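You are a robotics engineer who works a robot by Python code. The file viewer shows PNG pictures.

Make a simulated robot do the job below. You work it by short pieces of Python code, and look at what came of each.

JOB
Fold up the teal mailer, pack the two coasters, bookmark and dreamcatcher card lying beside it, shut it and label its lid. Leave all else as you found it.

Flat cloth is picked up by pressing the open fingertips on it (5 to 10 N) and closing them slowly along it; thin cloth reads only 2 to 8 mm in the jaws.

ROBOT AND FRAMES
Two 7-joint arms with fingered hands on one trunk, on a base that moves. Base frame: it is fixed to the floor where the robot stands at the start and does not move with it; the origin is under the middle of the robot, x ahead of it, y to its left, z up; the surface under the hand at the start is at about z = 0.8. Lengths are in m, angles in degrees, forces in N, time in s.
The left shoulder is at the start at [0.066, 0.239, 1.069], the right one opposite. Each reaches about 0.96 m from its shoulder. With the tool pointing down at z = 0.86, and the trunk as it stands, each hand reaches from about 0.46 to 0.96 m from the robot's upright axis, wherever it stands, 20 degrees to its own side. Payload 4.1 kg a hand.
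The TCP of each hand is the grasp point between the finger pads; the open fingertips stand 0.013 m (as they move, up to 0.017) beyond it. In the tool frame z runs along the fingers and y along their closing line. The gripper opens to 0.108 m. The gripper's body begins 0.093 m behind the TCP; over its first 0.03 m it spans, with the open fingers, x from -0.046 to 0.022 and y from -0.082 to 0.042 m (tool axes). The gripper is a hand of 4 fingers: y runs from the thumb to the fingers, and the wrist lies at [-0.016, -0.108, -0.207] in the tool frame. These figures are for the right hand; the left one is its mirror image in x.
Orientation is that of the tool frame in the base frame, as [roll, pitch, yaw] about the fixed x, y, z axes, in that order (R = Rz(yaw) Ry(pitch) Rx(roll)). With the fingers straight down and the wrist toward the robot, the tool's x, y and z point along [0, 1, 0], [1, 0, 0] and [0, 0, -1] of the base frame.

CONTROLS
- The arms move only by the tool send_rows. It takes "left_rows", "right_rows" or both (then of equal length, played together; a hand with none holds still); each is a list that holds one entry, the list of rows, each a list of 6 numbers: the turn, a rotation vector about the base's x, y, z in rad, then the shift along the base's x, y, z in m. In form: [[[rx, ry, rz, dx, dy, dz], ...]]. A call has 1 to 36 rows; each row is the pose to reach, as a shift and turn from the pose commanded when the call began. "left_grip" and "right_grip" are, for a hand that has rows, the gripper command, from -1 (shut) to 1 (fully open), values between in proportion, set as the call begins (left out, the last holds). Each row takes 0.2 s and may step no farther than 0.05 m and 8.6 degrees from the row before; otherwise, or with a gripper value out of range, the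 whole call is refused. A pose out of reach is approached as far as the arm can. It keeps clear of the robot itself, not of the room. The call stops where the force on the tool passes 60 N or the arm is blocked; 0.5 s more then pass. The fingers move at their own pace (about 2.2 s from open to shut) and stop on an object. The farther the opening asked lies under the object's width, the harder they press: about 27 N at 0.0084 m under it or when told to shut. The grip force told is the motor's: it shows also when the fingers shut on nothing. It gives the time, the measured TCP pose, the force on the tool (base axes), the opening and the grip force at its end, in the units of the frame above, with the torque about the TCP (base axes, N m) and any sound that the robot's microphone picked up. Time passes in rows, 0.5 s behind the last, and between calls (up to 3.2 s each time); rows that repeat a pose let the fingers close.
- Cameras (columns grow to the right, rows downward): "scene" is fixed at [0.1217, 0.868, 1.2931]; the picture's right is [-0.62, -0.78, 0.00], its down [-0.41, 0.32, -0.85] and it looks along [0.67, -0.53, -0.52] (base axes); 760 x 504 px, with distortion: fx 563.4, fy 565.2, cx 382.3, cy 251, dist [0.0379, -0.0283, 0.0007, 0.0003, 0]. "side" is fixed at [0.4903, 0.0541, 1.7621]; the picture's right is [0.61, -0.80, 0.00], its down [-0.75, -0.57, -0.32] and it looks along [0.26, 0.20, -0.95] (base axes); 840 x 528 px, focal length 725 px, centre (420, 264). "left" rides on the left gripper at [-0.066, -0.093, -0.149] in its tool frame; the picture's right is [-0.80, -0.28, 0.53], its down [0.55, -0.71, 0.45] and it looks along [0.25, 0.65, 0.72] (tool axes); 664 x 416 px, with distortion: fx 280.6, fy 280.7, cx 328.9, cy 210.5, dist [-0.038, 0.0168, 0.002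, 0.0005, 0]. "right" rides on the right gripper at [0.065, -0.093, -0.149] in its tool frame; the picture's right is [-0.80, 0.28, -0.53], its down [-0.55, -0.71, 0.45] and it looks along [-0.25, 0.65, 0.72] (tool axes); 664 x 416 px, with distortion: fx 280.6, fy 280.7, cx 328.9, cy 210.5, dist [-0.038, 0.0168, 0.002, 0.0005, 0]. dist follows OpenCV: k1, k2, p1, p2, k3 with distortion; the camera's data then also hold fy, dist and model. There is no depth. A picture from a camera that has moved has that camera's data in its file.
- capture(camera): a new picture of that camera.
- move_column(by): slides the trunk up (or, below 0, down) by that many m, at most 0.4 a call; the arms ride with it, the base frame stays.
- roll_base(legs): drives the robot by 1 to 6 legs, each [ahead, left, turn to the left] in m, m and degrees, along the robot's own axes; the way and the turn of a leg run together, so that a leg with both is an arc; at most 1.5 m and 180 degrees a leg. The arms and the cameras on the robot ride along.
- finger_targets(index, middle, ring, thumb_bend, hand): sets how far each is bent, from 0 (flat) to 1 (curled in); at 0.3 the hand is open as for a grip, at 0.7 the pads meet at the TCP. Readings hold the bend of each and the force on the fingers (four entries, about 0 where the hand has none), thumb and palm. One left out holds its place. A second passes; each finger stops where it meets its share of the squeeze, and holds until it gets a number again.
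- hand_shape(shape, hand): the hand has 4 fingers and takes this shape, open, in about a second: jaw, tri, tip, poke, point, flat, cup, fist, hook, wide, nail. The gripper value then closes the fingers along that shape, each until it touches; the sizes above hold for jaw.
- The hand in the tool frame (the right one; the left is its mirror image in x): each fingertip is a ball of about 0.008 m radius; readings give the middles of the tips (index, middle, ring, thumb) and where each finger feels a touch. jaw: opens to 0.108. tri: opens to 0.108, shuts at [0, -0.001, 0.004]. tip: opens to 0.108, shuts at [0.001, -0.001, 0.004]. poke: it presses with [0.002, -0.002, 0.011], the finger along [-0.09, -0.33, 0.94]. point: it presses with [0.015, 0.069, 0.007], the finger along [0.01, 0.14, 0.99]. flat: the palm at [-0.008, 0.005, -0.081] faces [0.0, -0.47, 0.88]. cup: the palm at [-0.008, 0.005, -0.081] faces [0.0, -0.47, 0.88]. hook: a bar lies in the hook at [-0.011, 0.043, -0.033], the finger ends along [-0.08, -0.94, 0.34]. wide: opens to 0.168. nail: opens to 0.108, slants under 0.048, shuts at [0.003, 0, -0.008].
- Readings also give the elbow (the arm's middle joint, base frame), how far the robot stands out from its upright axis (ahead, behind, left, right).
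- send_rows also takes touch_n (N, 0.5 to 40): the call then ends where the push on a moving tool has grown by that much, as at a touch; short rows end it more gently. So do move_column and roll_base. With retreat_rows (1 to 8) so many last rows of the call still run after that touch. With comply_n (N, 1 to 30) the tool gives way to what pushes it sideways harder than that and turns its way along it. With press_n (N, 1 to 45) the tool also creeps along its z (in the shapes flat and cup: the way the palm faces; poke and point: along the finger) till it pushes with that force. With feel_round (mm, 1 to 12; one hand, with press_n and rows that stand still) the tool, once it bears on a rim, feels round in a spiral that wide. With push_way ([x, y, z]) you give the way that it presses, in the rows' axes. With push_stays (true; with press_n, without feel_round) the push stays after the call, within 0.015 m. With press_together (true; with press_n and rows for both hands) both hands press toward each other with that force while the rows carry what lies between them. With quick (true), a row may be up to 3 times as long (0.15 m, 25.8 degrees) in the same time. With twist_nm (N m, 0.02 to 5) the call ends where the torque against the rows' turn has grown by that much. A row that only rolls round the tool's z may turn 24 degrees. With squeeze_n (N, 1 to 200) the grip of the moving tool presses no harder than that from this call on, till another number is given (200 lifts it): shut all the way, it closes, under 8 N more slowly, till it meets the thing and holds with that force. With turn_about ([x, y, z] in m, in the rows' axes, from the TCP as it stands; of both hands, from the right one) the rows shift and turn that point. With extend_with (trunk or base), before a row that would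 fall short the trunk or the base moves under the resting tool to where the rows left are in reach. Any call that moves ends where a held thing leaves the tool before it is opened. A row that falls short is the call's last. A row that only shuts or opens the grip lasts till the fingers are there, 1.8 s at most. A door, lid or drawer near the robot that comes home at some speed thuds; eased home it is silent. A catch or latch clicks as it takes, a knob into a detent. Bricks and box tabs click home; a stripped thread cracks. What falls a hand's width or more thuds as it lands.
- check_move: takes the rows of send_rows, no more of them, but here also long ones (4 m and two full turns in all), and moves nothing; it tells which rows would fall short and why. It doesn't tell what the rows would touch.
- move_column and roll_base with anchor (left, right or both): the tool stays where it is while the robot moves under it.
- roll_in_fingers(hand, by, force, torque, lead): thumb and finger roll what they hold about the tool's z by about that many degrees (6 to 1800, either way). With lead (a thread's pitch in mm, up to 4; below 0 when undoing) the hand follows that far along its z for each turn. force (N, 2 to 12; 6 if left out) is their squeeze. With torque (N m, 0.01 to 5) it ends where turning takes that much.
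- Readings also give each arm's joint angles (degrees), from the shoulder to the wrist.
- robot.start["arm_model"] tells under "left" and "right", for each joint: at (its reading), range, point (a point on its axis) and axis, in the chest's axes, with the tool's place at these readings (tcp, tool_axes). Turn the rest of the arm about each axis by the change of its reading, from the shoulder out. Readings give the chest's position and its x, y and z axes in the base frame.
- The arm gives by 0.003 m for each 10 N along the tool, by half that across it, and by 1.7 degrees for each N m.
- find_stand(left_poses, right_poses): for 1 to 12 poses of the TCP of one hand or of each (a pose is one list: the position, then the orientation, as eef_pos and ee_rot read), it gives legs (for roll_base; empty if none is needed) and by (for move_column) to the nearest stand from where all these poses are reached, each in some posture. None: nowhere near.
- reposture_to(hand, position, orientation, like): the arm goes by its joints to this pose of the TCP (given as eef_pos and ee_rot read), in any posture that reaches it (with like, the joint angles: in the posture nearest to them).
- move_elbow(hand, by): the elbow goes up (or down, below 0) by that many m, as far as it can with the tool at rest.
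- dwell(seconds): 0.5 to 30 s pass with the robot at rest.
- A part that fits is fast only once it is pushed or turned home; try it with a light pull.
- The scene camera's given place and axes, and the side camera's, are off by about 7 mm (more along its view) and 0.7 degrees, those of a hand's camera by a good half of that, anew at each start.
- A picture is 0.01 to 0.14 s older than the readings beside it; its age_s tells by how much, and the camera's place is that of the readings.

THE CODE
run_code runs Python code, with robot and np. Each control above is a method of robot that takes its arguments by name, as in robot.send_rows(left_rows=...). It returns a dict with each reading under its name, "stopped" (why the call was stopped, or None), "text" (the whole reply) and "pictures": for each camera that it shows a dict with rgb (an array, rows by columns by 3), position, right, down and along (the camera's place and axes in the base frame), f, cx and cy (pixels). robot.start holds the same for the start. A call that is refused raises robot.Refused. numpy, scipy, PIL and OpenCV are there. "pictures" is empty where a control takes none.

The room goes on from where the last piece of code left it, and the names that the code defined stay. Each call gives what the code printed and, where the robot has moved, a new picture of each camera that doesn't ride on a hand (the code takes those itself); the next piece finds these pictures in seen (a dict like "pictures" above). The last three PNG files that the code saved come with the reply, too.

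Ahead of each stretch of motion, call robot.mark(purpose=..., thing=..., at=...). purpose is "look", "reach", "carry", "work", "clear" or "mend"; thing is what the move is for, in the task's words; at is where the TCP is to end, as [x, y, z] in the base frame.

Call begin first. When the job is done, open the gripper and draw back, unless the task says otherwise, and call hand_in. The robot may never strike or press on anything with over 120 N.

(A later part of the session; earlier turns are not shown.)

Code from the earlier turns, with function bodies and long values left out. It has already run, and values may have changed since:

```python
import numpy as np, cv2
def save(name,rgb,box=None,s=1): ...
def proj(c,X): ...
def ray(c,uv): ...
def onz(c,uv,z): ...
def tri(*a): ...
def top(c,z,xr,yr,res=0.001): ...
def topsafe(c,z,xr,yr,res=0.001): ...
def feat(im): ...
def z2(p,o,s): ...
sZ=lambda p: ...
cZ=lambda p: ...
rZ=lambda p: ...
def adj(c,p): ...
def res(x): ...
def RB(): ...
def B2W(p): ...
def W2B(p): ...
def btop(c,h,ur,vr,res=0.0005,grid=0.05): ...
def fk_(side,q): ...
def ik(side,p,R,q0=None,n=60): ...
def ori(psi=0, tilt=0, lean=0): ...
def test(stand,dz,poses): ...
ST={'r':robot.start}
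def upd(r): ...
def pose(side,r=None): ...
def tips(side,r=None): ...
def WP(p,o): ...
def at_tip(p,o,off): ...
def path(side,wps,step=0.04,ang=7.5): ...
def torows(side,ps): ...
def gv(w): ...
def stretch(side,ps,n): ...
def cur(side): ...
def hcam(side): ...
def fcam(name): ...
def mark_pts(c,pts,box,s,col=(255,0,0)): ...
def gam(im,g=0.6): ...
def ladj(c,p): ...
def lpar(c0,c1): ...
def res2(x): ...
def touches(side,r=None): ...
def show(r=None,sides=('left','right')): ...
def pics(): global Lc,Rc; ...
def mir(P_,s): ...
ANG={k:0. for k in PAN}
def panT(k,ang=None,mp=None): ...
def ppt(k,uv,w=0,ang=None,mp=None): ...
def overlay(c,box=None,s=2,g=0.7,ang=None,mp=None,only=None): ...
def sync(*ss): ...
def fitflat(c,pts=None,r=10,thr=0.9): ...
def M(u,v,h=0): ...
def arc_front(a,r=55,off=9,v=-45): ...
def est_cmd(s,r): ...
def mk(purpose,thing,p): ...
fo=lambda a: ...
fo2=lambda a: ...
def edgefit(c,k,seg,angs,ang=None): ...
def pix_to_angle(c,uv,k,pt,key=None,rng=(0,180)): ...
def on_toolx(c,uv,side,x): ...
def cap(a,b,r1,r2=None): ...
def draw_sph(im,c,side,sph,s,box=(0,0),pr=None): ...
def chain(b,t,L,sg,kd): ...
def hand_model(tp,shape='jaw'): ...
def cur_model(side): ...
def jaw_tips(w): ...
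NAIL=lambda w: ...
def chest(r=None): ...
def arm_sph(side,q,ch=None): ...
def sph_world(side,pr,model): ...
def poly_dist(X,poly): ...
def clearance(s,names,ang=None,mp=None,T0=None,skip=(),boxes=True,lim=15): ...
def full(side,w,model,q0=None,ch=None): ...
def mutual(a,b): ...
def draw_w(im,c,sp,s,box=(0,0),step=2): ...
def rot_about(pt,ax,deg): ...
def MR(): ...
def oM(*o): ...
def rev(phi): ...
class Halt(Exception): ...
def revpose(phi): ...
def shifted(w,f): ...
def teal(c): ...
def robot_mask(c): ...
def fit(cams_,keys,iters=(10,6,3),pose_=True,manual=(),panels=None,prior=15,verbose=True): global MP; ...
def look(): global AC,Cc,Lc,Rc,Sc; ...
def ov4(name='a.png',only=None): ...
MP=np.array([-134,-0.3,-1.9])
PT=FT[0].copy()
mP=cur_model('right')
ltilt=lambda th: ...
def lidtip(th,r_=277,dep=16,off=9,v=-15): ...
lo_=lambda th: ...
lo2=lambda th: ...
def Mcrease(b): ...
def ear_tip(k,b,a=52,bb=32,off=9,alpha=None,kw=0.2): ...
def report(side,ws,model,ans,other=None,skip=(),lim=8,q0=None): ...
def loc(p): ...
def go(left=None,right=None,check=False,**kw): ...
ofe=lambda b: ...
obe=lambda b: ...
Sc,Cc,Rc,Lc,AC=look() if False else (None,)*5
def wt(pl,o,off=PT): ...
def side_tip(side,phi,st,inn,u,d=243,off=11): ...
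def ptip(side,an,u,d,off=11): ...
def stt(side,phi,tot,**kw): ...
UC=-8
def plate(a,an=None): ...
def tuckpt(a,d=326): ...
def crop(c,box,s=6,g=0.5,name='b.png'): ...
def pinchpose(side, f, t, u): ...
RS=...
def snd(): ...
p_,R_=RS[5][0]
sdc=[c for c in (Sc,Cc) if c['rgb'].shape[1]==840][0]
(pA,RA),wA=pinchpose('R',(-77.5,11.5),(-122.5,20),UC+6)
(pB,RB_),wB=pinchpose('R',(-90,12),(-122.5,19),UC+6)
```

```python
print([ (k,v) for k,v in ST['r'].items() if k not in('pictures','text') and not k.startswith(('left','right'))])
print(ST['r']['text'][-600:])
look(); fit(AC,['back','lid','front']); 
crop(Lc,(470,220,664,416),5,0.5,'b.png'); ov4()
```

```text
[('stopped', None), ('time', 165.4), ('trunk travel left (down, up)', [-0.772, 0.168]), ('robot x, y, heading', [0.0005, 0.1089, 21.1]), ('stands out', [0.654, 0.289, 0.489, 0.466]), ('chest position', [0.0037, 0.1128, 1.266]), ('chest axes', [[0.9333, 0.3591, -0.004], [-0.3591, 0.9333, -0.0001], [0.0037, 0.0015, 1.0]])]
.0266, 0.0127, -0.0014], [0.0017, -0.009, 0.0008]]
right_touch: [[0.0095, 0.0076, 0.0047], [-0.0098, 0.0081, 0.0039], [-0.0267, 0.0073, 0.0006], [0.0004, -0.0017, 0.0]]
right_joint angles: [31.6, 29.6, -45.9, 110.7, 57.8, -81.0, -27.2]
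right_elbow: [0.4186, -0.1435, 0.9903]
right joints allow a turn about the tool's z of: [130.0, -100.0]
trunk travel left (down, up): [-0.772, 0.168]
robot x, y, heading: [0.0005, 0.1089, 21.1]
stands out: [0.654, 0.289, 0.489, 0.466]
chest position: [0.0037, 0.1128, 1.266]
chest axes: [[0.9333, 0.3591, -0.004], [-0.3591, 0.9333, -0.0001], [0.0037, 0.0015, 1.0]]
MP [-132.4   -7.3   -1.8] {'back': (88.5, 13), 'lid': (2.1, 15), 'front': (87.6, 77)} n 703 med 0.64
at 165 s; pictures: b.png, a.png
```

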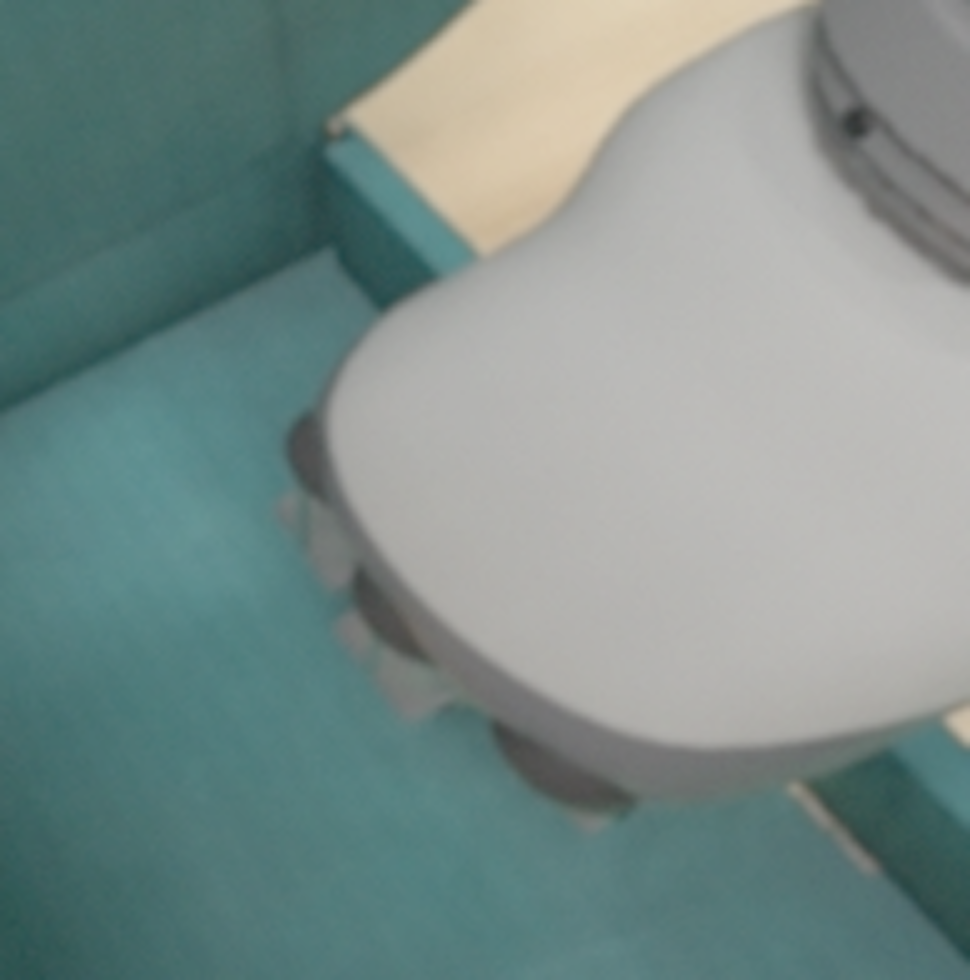

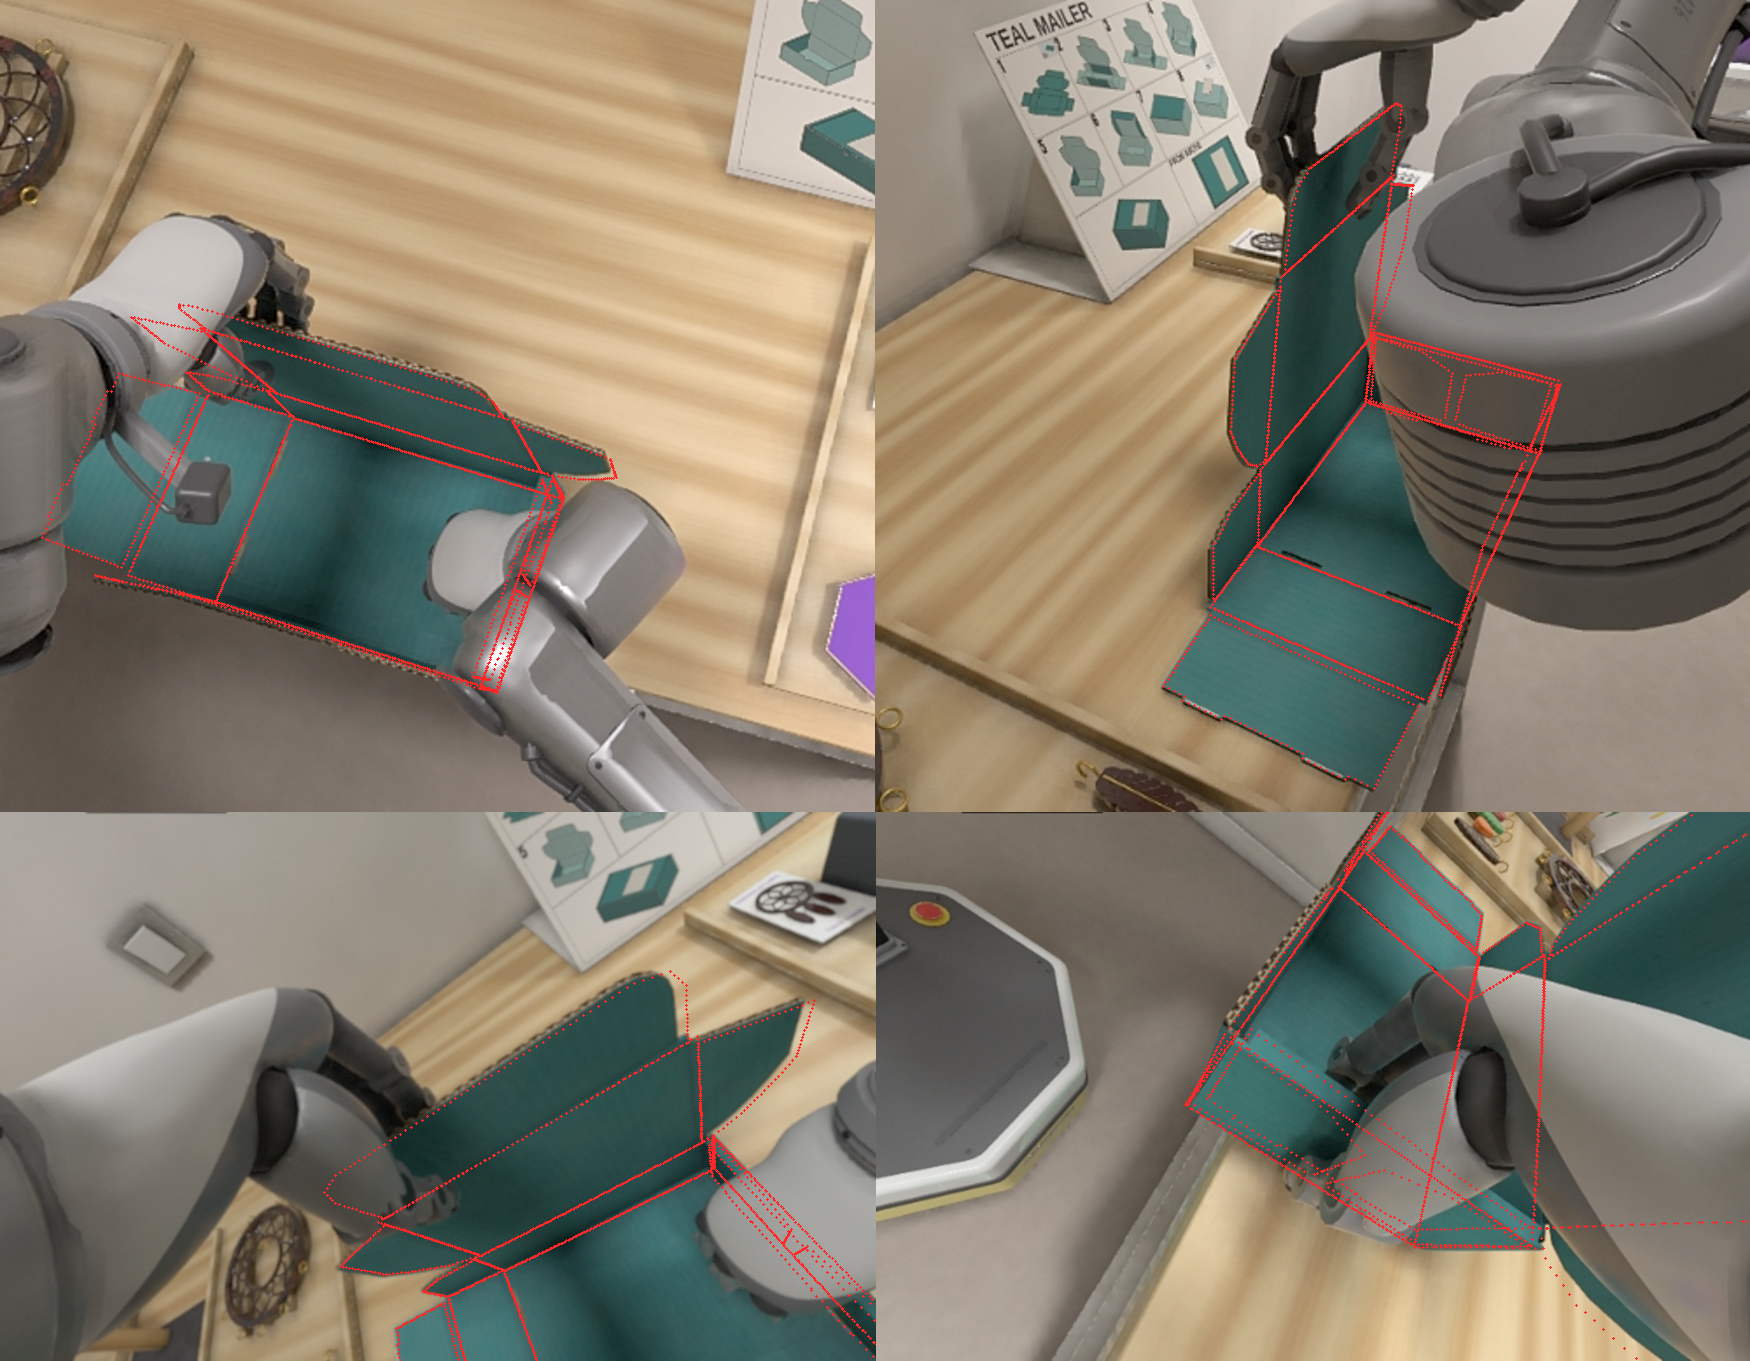

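```python
def snd():
    r=ST['r']; print('extra:',[(k,v) for k,v in r.items() if k not in('pictures','text','stopped','time','trunk travel left (down, up)','robot x, y, heading','stands out','chest position','chest axes') and not k.startswith(('left','right'))])
pC=pB+[0,1,-6.5]; RC=oM(90,-3,0)
go(right=[(pC,RC,2.5),(pC,RC),(pC,RC)],held=True); snd()
go(right=[(pC+[0,0,2],RC)]*3,rg=30); snd()
look(); crop(Lc,(470,220,664,416),5,0.5,'b.png'); fit(AC,['back','lid','front']);ov4()
```

```text
t 167.1 stopped: None
  right tcp [-147.1 -114.5   14.8] ori [88.5 -3.2  0. ] F [-1.  -2.9  9.1] w 0.0137 gf 26.4 jaw ff [10.5, 6.6, 1.3, 0.0, 21.1, 0.0]
     tips [[-155, -104, 11], [-137, -103, 12], [-120, -102, 15], [-149, -123, 15]] touch [[-154.7, -108.5, 11.5], [-137.0, -109.1, 12.4], [-120.2, -108.0, 15.0], [-147.8, -117.5, 15.5]] q [29, 30, -43, 110, 61, -77, -31]
extra: []
t 168.2 stopped: None
  right tcp [-145.6 -114.2   14.7] ori [88.5 -3.2  0.1] F [-0.5 -0.3  0.8] w 0.0292 gf 0.1 jaw ff [1.0, 0.0, 0.1, 0.0, 0.1, 0.1]
     tips [[-153, -93, 10], [-136, -93, 11], [-118, -94, 13], [-144, -135, 14]] touch [[-157.1, -93.3, 2.5], None, None, None] q [29, 30, -43, 110, 60, -77, -31]
extra: []
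MP [-132.4   -5.6   -0.5] {'back': (87.4, 15), 'lid': (3.7, 14), 'front': (87.6, 79)} n 759 med 0.75
at 168 s; pictures: scene, side, b.png, a.png
```

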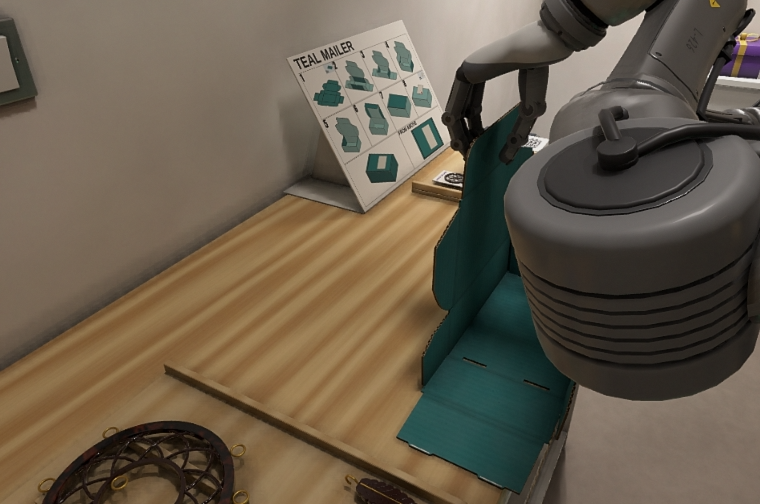

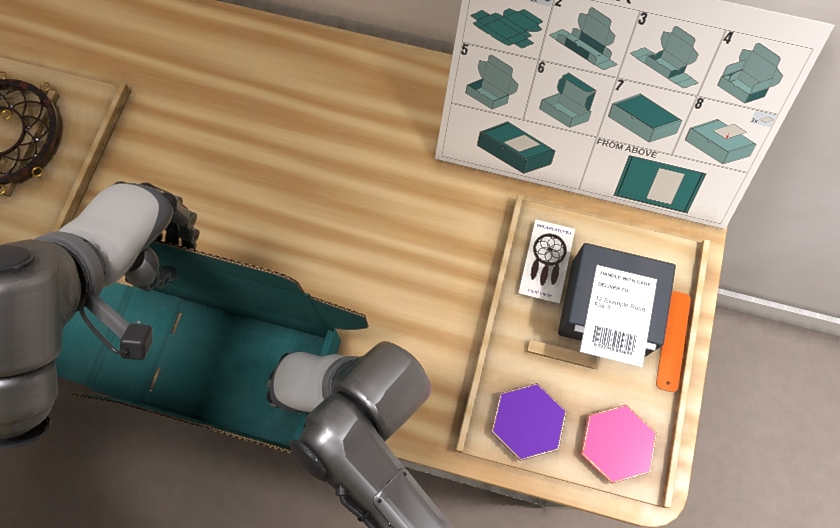

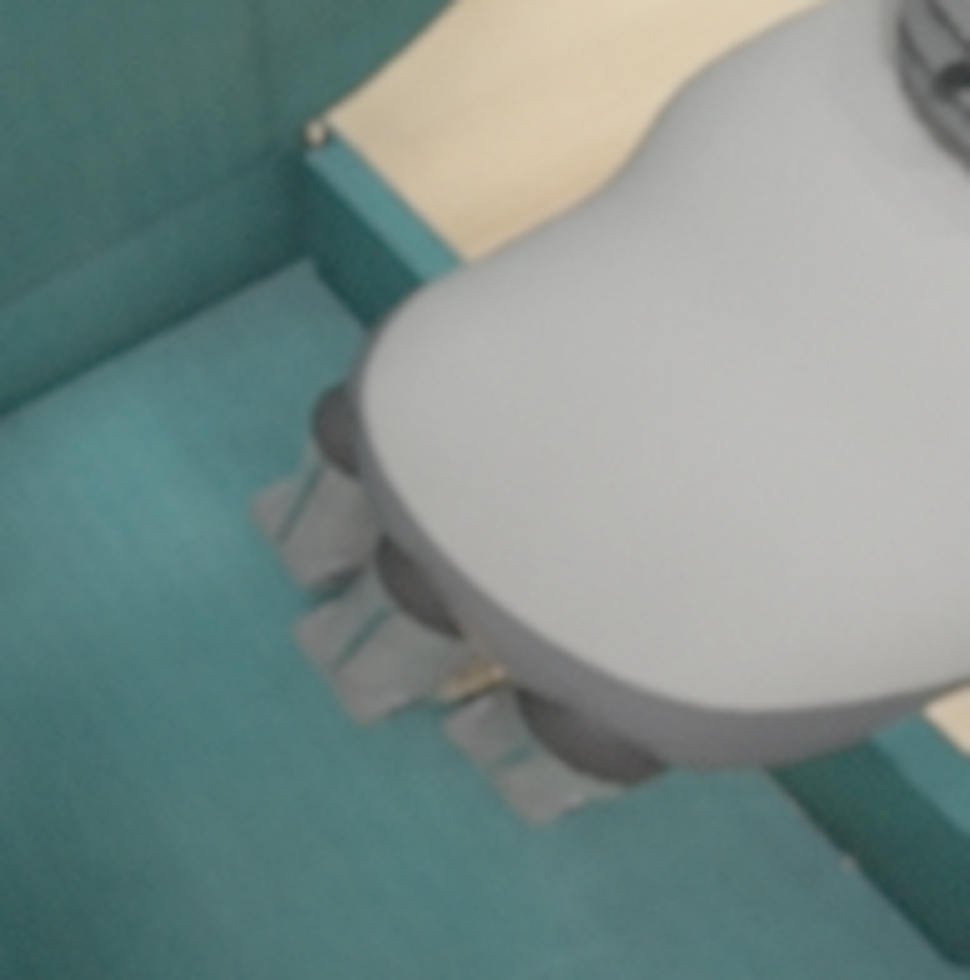

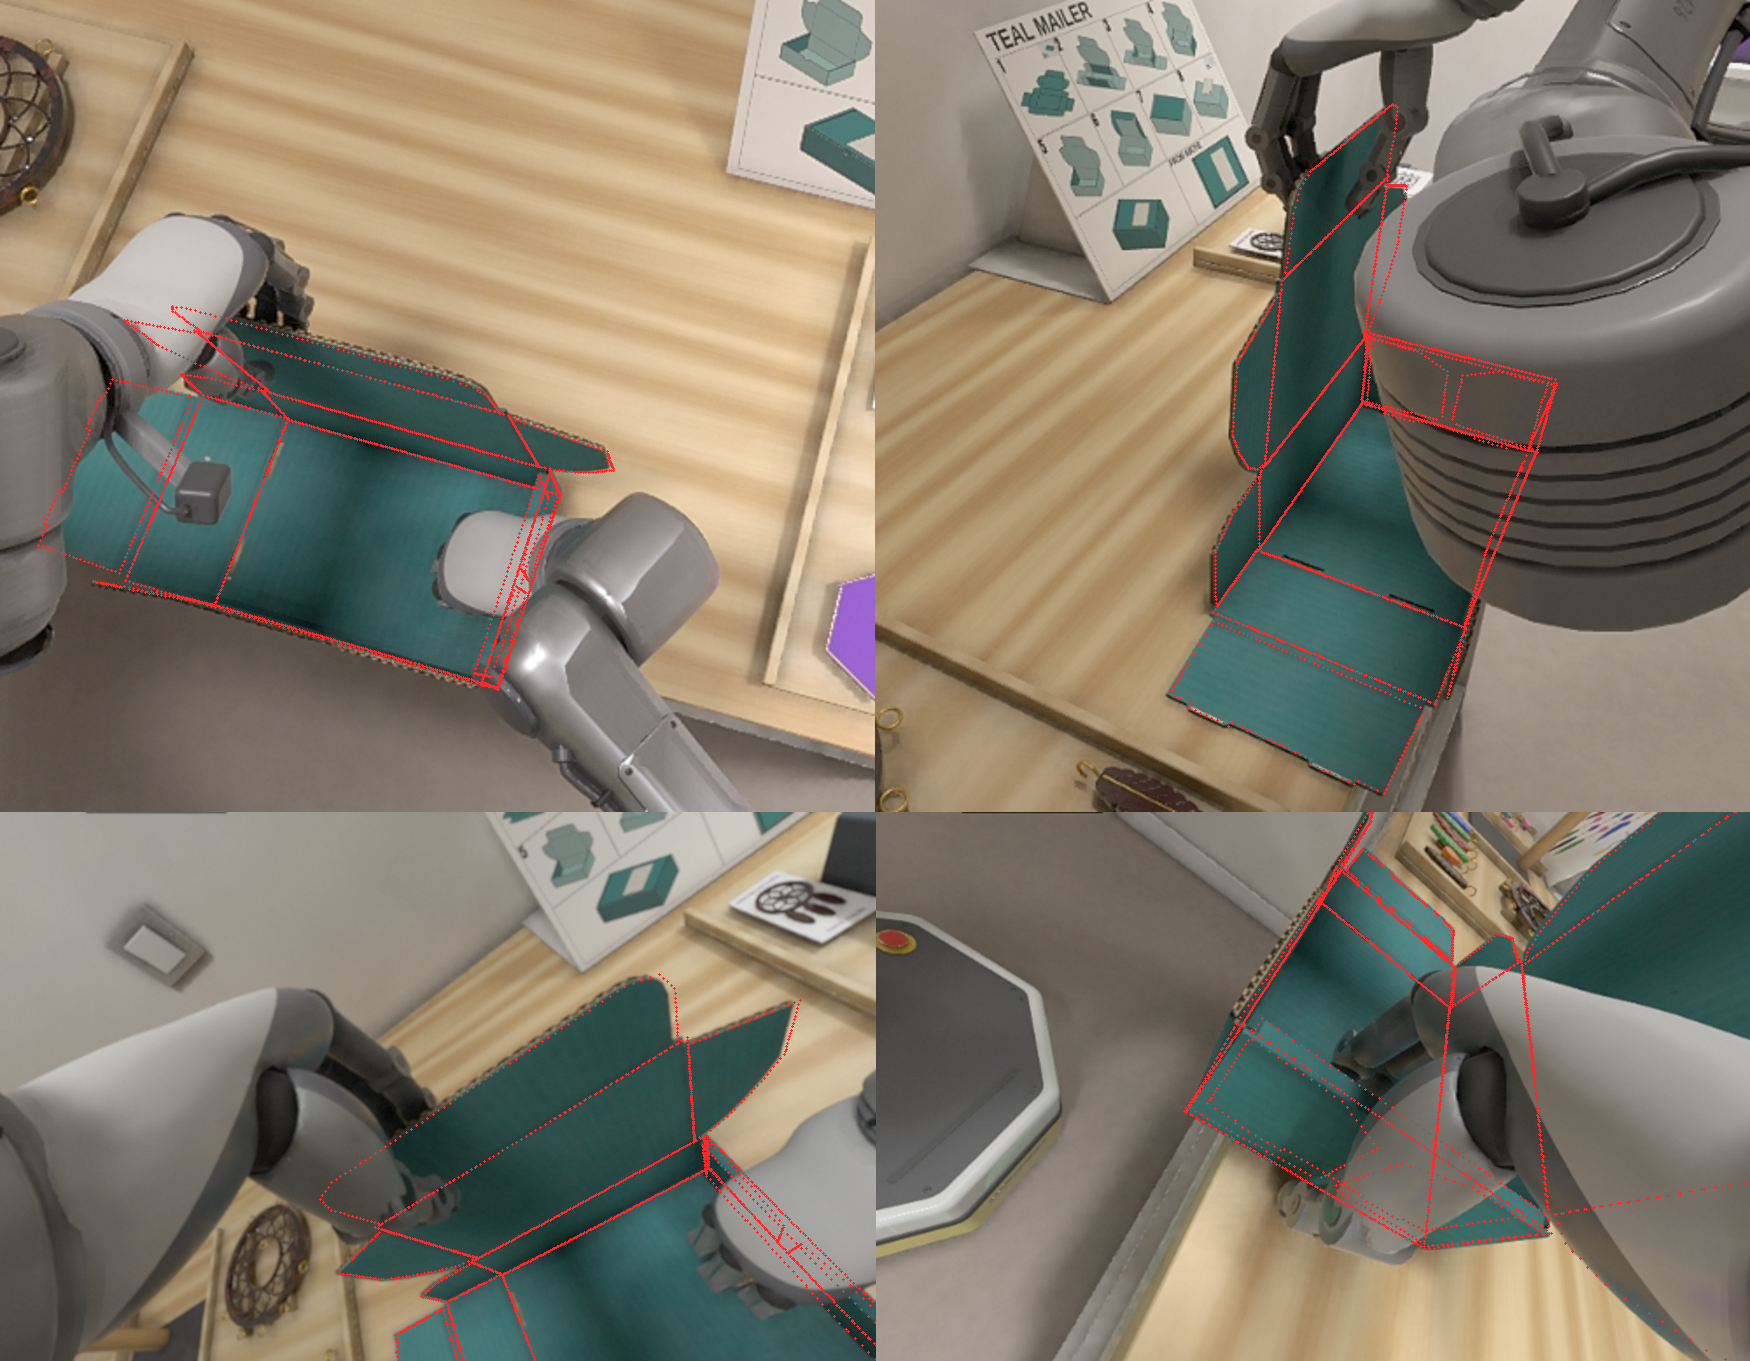

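```python
ANG.update(sideR=90,stripR=90,inR=90,feR=90,beR=90,front=85,back=84,lid=0,tuck=0,feL=-5,beL=0)
MP0=MP.copy(); MP[:]=MP0+[-11,0,0]
PTL=PT*np.array([-1,1,1])
# right J hold
wJ=62; jt=np.array(jaw_tips(wJ)); oRJ=oM(90,-8,0)
RJ=at_tip(M(2,-44,9),oRJ,np.array([-10,jt[1][1],4.])); print(loc(RJ[0]+RJ[1]@jt[3]),RJ[0])
mJ62=hand_model(jaw_tips(wJ)); othR=full('right',RJ,mJ62)
report('right',[RJ],mJ62,[ANG])
bsB=[-12,8,30,50,70,90,110,125,138,148]
def obl(b): return oM(np.interp(b,[-12,60,148],[-62,-50,-38]),np.interp(b,[-12,60,148],[14,8,0]),0)
beL_=[ear_tip('beL',b,a=np.interp(b,[0,60],[56,50]),bb=30,alpha=84) for b in bsB]
WbL=[at_tip(p_,obl(b),PTL) for (p_,a_),b in zip(beL_,bsB)]
print([np.round(loc(p_)) for p_,a_ in beL_])
report('left',WbL,mP,[a_ for p_,a_ in beL_],other=othR)
```

```text
[  -4.4 -120.9   21.3] [-152.2  -87.6   18.4]
0 [-152  -88   18] {'indextip/base': 2, 'middletip/base': 2, 'ringtip/base': 5, 'thumb/feR': -5, 'thumbtip/feR': -1, 'thumb/beR': 3, 'thumbtip/beR': 4, 'thumb/sideR': -9, 'thumbtip/sideR': -3, 'thumb/stripR': -7, 'thumb/inR': 1, 'thumbtip/inR': 7, 'indextip/table': 5, 'middletip/table': 5}  [109 -81 -26] 
[array([ 99., 163.,  28.]), array([ 80., 166.,  30.]), array([ 60., 161.,  32.]), array([ 45., 151.,  33.]), array([ 34., 137.,  34.]), array([ 27., 121.,  35.]), array([ 27., 103.,  35.]), array([30., 90., 35.]), array([36., 80., 34.]), array([42., 73., 34.])]
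0 [-61 222  10] {'index/beL': -10, 'indextip/beL': -10} ('indextip', 'ring', 185) [98 17 18] 
1 [-84 225  14] {'index/beL': -9, 'indextip/beL': -8} ('indextip', 'ring', 182) [105   7  12] 
2 [-109  219   18] {'index/beL': -5, 'indextip/beL': -4} ('indextip', 'ring', 172) [112  -8  13] 
3 [-128  207   22] {'index/beL': -1, 'indextip/beL': -1} ('indextip', 'middle', 158) [116 -17  20] 
4 [-142  192   25] {'index/beL': 2, 'indextip/beL': 0} ('indextip', 'middle', 142) [120 -25  27] 
5 [-152  174   28] {'index/beL': 4, 'indextip/beL': 0} ('indextip', 'middle', 125) [123 -33  32] 
6 [-156  155   30] {'index/beL': 6, 'indextip/beL': 0} ('indextip', 'middle', 108) [125 -40  36] 
7 [-154  141   31] {'index/beL': 7, 'indextip/beL': 0} ('indextip', 'middle', 96) [125 -45  39] 
8 [-151  129   32] {'index/beL': 7, 'indextip/beL': 0} ('indextip', 'middle', 88) [125 -49  41] 
9 [-146  121   33] {'index/beL': 7, 'indextip/beL': 0} ('indextip', 'ring', 82) [125 -52  42]
at 168 s; pictures: none, as the robot has not moved
```

```python
wJ=72; jt=np.array(jaw_tips(wJ)); oRJ=oM(90,-4,0)
RJ=at_tip(M(2,-44,9),oRJ,np.array([-10,jt[1][1],4.])); print(loc(RJ[0]+RJ[1]@jt[3]),RJ[0])
mJ72=hand_model(jaw_tips(wJ)); othR=full('right',RJ,mJ72)
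report('right',[RJ],mJ72,[ANG])
def obl(b): return oM(np.interp(b,[-12,8,30,60,100,148],[-100,-95,-84,-68,-52,-40]),np.interp(b,[-12,30,60,148],[16,12,8,0]),0)
beL_=[ear_tip('beL',b,a=np.interp(b,[0,60],[56,50]),bb=30,alpha=84) for b in bsB]
WbL=[at_tip(p_,obl(b),PTL) for (p_,a_),b in zip(beL_,bsB)]
report('left',WbL,mP,[a_ for p_,a_ in beL_],other=othR,lim=14)
```

```text
[  -3.7 -131.3   16.6] [-152.2  -93.2   16.1]
0 [-152  -93   16] {'indextip/base': 2, 'middletip/base': 2, 'ringtip/base': 5, 'thumb/feR': 4, 'thumb/sideR': -1, 'thumbtip/sideR': 7, 'thumb/stripR': 0, 'indextip/table': 5, 'middletip/table': 4}  [109 -78 -30] 
0 [-17 219   8] {'index/beL': -4, 'indextip/beL': -4} ('indextip', 'ring', 191) [ 55 -75 -99] 
1 [-41 225  12] {'index/beL': -1, 'indextip/beL': -1} ('indextip', 'ring', 188) [ 70 -65 -91] 
2 [-74 224  16] {'index/beL': 1, 'indextip/beL': 0} ('indextip', 'ring', 178) [ 89 -47 -77] 
3 [-102  214   21] {'index/beL': 2, 'indextip/beL': 0} ('indextip', 'middle', 164) [104 -28 -56] 
4 [-125  199   25] {'index/beL': 4, 'indextip/beL': 0} ('indextip', 'middle', 148) [115 -13  -9] 
5 [-141  180   28] {'index/beL': 5, 'indextip/beL': 0} ('indextip', 'middle', 131) [120 -24  17] 
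6 [-149  159   30] {'index/beL': 6, 'indextip/beL': 0} ('indextip', 'middle', 114) [123 -34  29] 
7 [-150  144   31] {'index/beL': 7, 'indextip/beL': 0} ('indextip', 'middle', 102) [124 -41  34] 
8 [-148  132   32] {'index/beL': 7, 'indextip/beL': 0} ('indextip', 'middle', 94) [124 -46  38] 
9 [-144  123   33] {'index/beL': 7, 'indextip/beL': 0} ('indextip', 'ring', 89) [124 -50  41]
at 168 s; pictures: none, as the robot has not moved
```

```python
wJ=76; jt=np.array(jaw_tips(wJ)); oRJ=oM(90,-4,0)
RJ=at_tip(M(2,-44,9),oRJ,np.array([-10,jt[1][1],4.]))
othR=full('right',RJ,hand_model(jaw_tips(wJ)))
pL,RL=cur('left')
L1=[(pL+[-8,0,25],RL),(pL+[-5,10,55],RL)]
L2=[(np.array([-55,150,290.]),oM(-35,5,0)),(np.array([-25,262,205.]),oM(-72,10,0))]
L3=[(np.array([-8,262,110.]),oM(-92,14,0)),(np.array([-8,242,30.]),oM(-98,16,0))]
report('left',L1+L2,hand_model(jaw_tips(50)),[ANG]*4,other=othR,lim=20)
report('left',L2[-1:]+L3,mP,[ANG]*3,other=othR,lim=20)
go(left=L1+L2+L3+WbL,check=True)
```

```text
0 [-70  32 275] {'index/tuck': 7, 'indextip/tuck': -7, 'middle/tuck': 9, 'middletip/tuck': -7, 'ring/tuck': 11, 'ringtip/tuck': -7} ('cam', 'arm', 159) [ 130 -103   84] 
1 [-67  42 305] {'indextip/tuck': 18, 'middletip/tuck': 18} ('thumbtip', 'arm', 183) [ 130 -105   83] 
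2 [-55 150 290] {} ('indextip', 'ring', 260) [129 -65  36] 
3 [-25 262 205] {} ('indextip', 'ring', 302) [ 99 -59 -46] 
0 [-25 262 205] {} ('indextip', 'ring', 279) [ 98 -53 -50] 
1 [ -8 262 110] {} ('indextip', 'ring', 244) [ 71 -74 -82] 
2 [ -8 242  30] {} ('indextip', 'ring', 215) [ 55 -80 -95] 
32 rows: every row is in reach
at 168 s; pictures: scene, side
```

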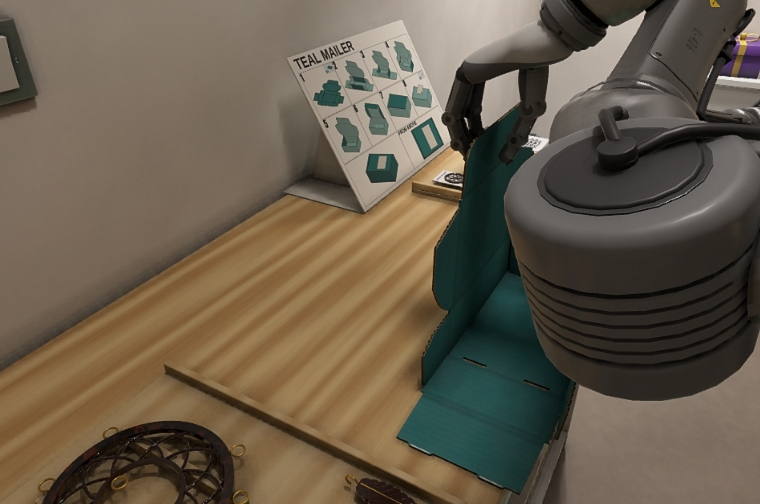

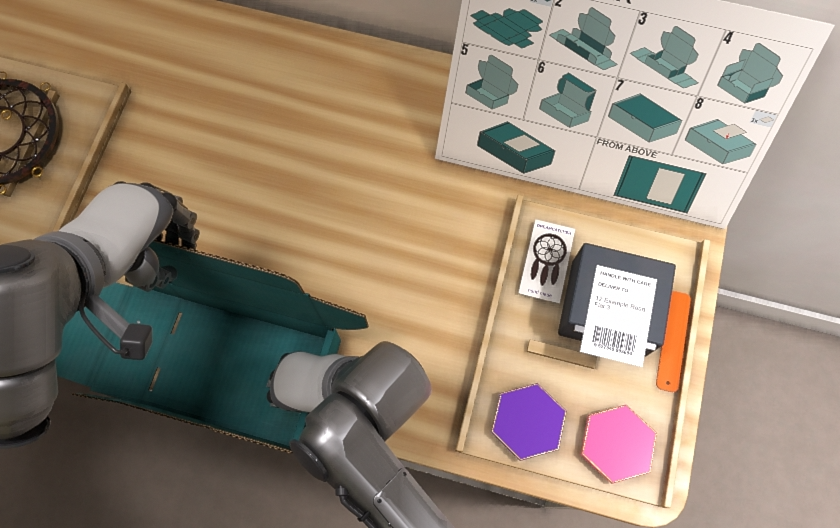

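```python
pR,RR=cur('right')
mk("work","mailer, drawn a little toward the bench edge",pR+[-11,0,0])
go(right=[(pR+[0,0,4],RR)]*3,rg=0,squeeze_n=12,quiet=True)
go(right=[(pR+[-11,0,4],RR,4)],left=[(L1[0][0],L1[0][1],10),(L1[1][0],L1[1][1],15)],lg=50,held=True)
mk("reach","back left corner ear of the mailer",WbL[0][0])
go(right=[(pR+[-11,3,6],RR),(RJ[0]+[0,-8,6],RJ[1],4),(RJ[0]+[0,0,3],RJ[1],3)],rg=wJ,left=L2)
mk("work","base of the mailer, held down",RJ[0])
go(right=[(RJ[0]+[0,0,-6],RJ[1])]*3,press_n=20,push_way=[0,0,-1],push_stays=True,squeeze_n=200)
upd(robot.hand_shape(shape='point',hand='left'))
show()
look(); fit(AC,['back','lid','tuck','front','feL','beL']);ov4()
```

```text
t 171.0 stopped: None
  left tcp [-69.   39.7 305.1] ori [-0.5  1.8 -0. ] F [-0.4 -0.1  1.1] w 0.0459 gf 0.0 jaw ff [0.0, 0.0, 0.0, 0.0, 0.1, 0.1]
     tips [[-35, 30, 302], [-36, 49, 303], [-35, 66, 306], [-101, 43, 300]] touch None q [66, 46, -56, 131, 45, -103, 86]
  right tcp [-158.  -116.6   18.5] ori [88.5 -3.2  0.1] F [-0.   0.2  0.5] w 0.0048 gf 11.3 jaw ff [6.6, 3.2, 1.7, 0.1, 11.6, 0.0]
     tips [[-166, -108, 13], [-147, -108, 14], [-130, -109, 18], [-159, -129, 16]] touch [[-166.4, -112.9, 13.5], [-147.8, -114.0, 13.9], [-131.0, -115.3, 17.5], [-157.5, -122.7, 15.9]] q [28, 30, -43, 112, 60, -78, -30]
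t 174.2 stopped: None
  left tcp [-25.1 261.7 204.8] ori [-72.6  10.2  -0.1] F [-0.3 -0.2  0.3] w 0.0459 gf 0.1 jaw ff [0.0, 0.1, 0.0, 0.1, 0.0, 0.1]
     tips [[-24, 227, 207], [-6, 233, 207], [10, 238, 210], [-31, 293, 195]] touch None q [44, 71, -39, 100, 112, -58, -46]
  right tcp [-151.3  -92.6   20. ] ori [89.4 -4.   0.3] F [ 0.1 -0.4 -0.5] w 0.0747 gf 0.0 jaw ff [0.0, 0.0, 0.0, 0.1, 0.0, 0.0]
     tips [[-160, -48, 12], [-141, -48, 12], [-124, -47, 17], [-146, -139, 21]] touch None q [30, 28, -44, 110, 59, -78, -29]
t 175.3 stopped: None
  right tcp [-151.5  -94.2   14.7] ori [89.4 -2.2 -0.6] F [-0.8 -1.6 23.7] w 0.0737 gf 0.1 jaw ff [12.9, 8.9, 0.0, 0.0, 0.0, 0.1]
     tips [[-160, -49, 8], [-142, -50, 10], [-124, -49, 13], [-146, -140, 14]] touch [[-165.0, -46.5, 0.9], [-140.2, -49.1, 0.6], None, None] q [29, 28, -44, 110, 60, -76, -31]
t 176.9 stopped: None
  left tcp [-27.4 261.2 204.6] ori [-72.6  10.2  -0. ] F [-0.8 -0.1 -0.8] w 0.0 gf 0.0 point ff [0.0, 0.0, 0.0, 0.1, 0.0, 0.0]
     tips [[-21, 190, 220], [-23, 282, 262], [-8, 291, 264], [-28, 229, 240]] touch None q [44, 71, -39, 99, 112, -59, -46]
  right tcp [-151.7  -94.2   15. ] ori [89.4 -2.3 -0.8] F [-1.2 -1.  20.8] w 0.0739 gf 0.2 jaw ff [5.1, 16.2, 0.0, 0.0, 0.1, 0.0]
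     tips [[-160, -48, 9], [-141, -49, 9], [-124, -49, 13], [-146, -140, 15]] touch [[-164.2, -44.8, 0.7], [-142.3, -50.3, 1.8], None, None] q [29, 28, -44, 110, 60, -76, -31]
MP [-135.4   -3.2   -3.1] {'back': (87.0, 7), 'lid': (-3.2, 43), 'tuck': (18.5, 73), 'front': (89.8, 86), 'feL': (-4.0, 16), 'beL': (9.4, 6)} n 570 med 0.66
at 177 s; pictures: scene, side, a.png
```

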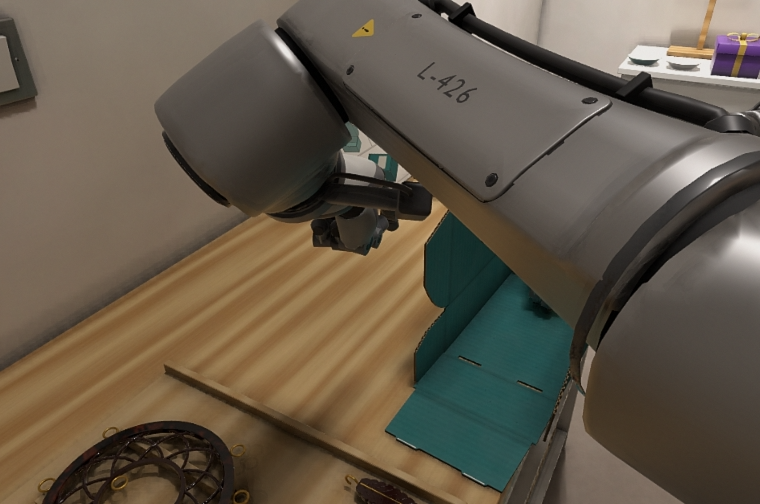

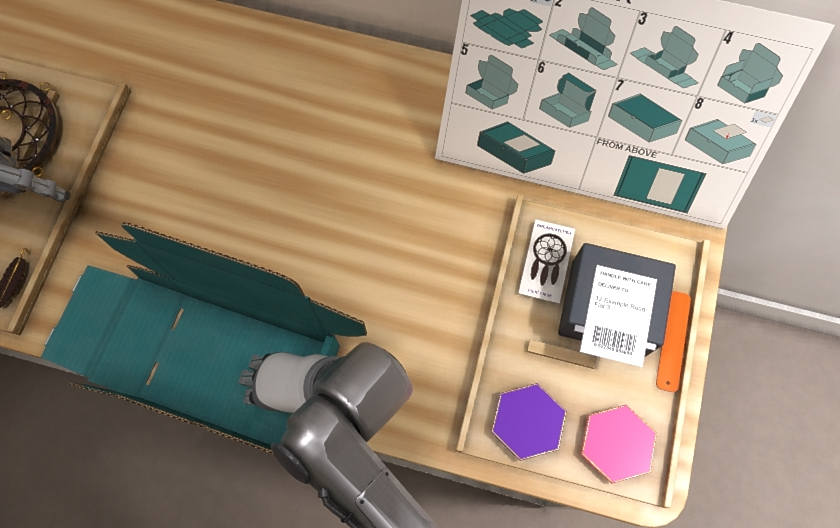

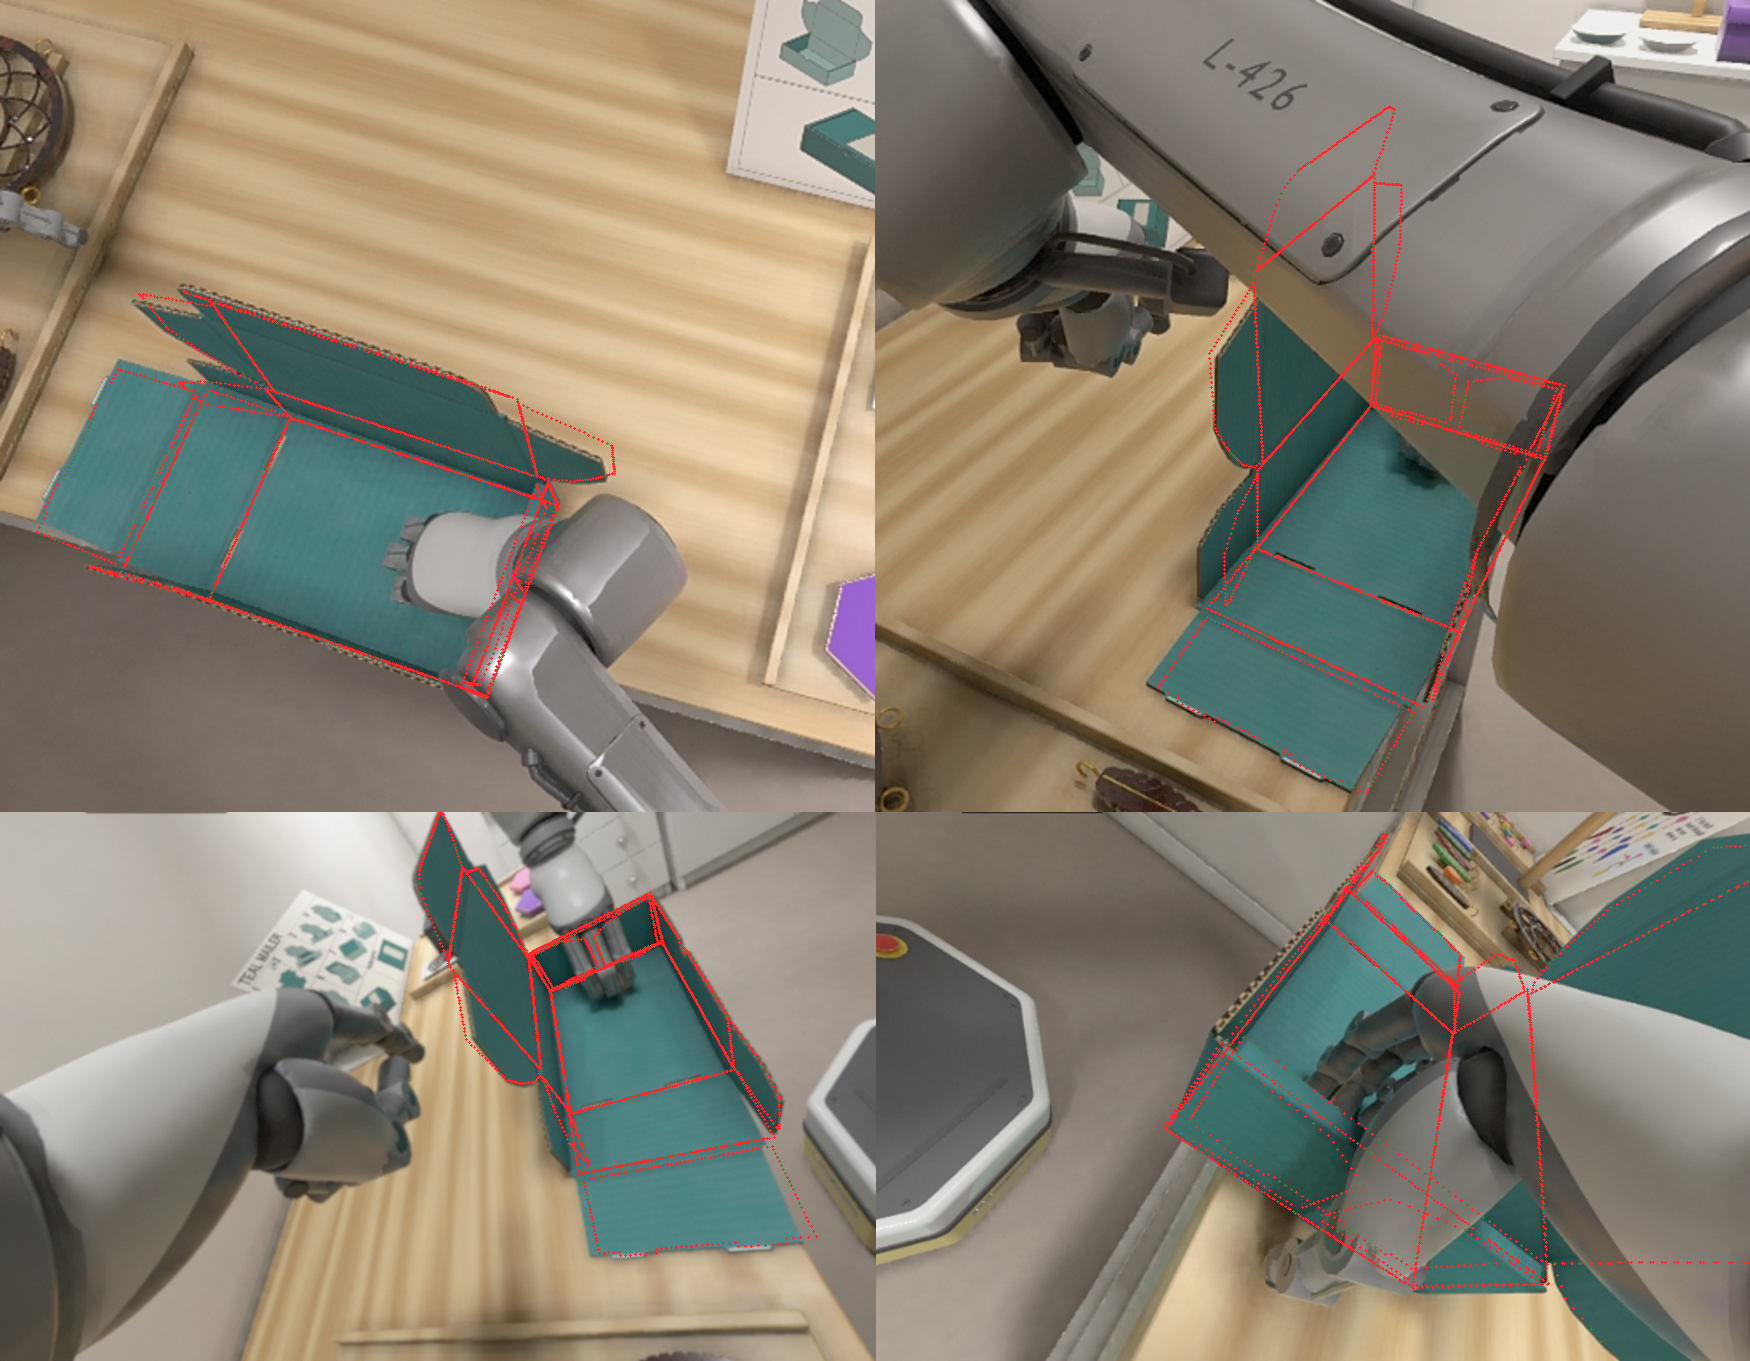

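```python
MP[:]=[-134.5,-2,-5]; ANG.update(back=84,lid=0,tuck=0,front=85,feL=-5,beL=0)
fit(AC,['back','lid','tuck','front','feL','beL'],iters=(10,8,5,3));ov4()
print(M(-68,256,0),M(-74,-111,0))
```

```text
MP [-133.6   -2.8   -4.4] {'back': (85.9, 19), 'lid': (-0.9, 47), 'tuck': (-0.0, 0), 'front': (88.5, 113), 'feL': (-6.4, 44), 'beL': (0.2, 35)} n 706 med 0.59
[-181.7  257.7    0. ] [-215.9 -107.8    0. ]
at 177 s; pictures: a.png
```

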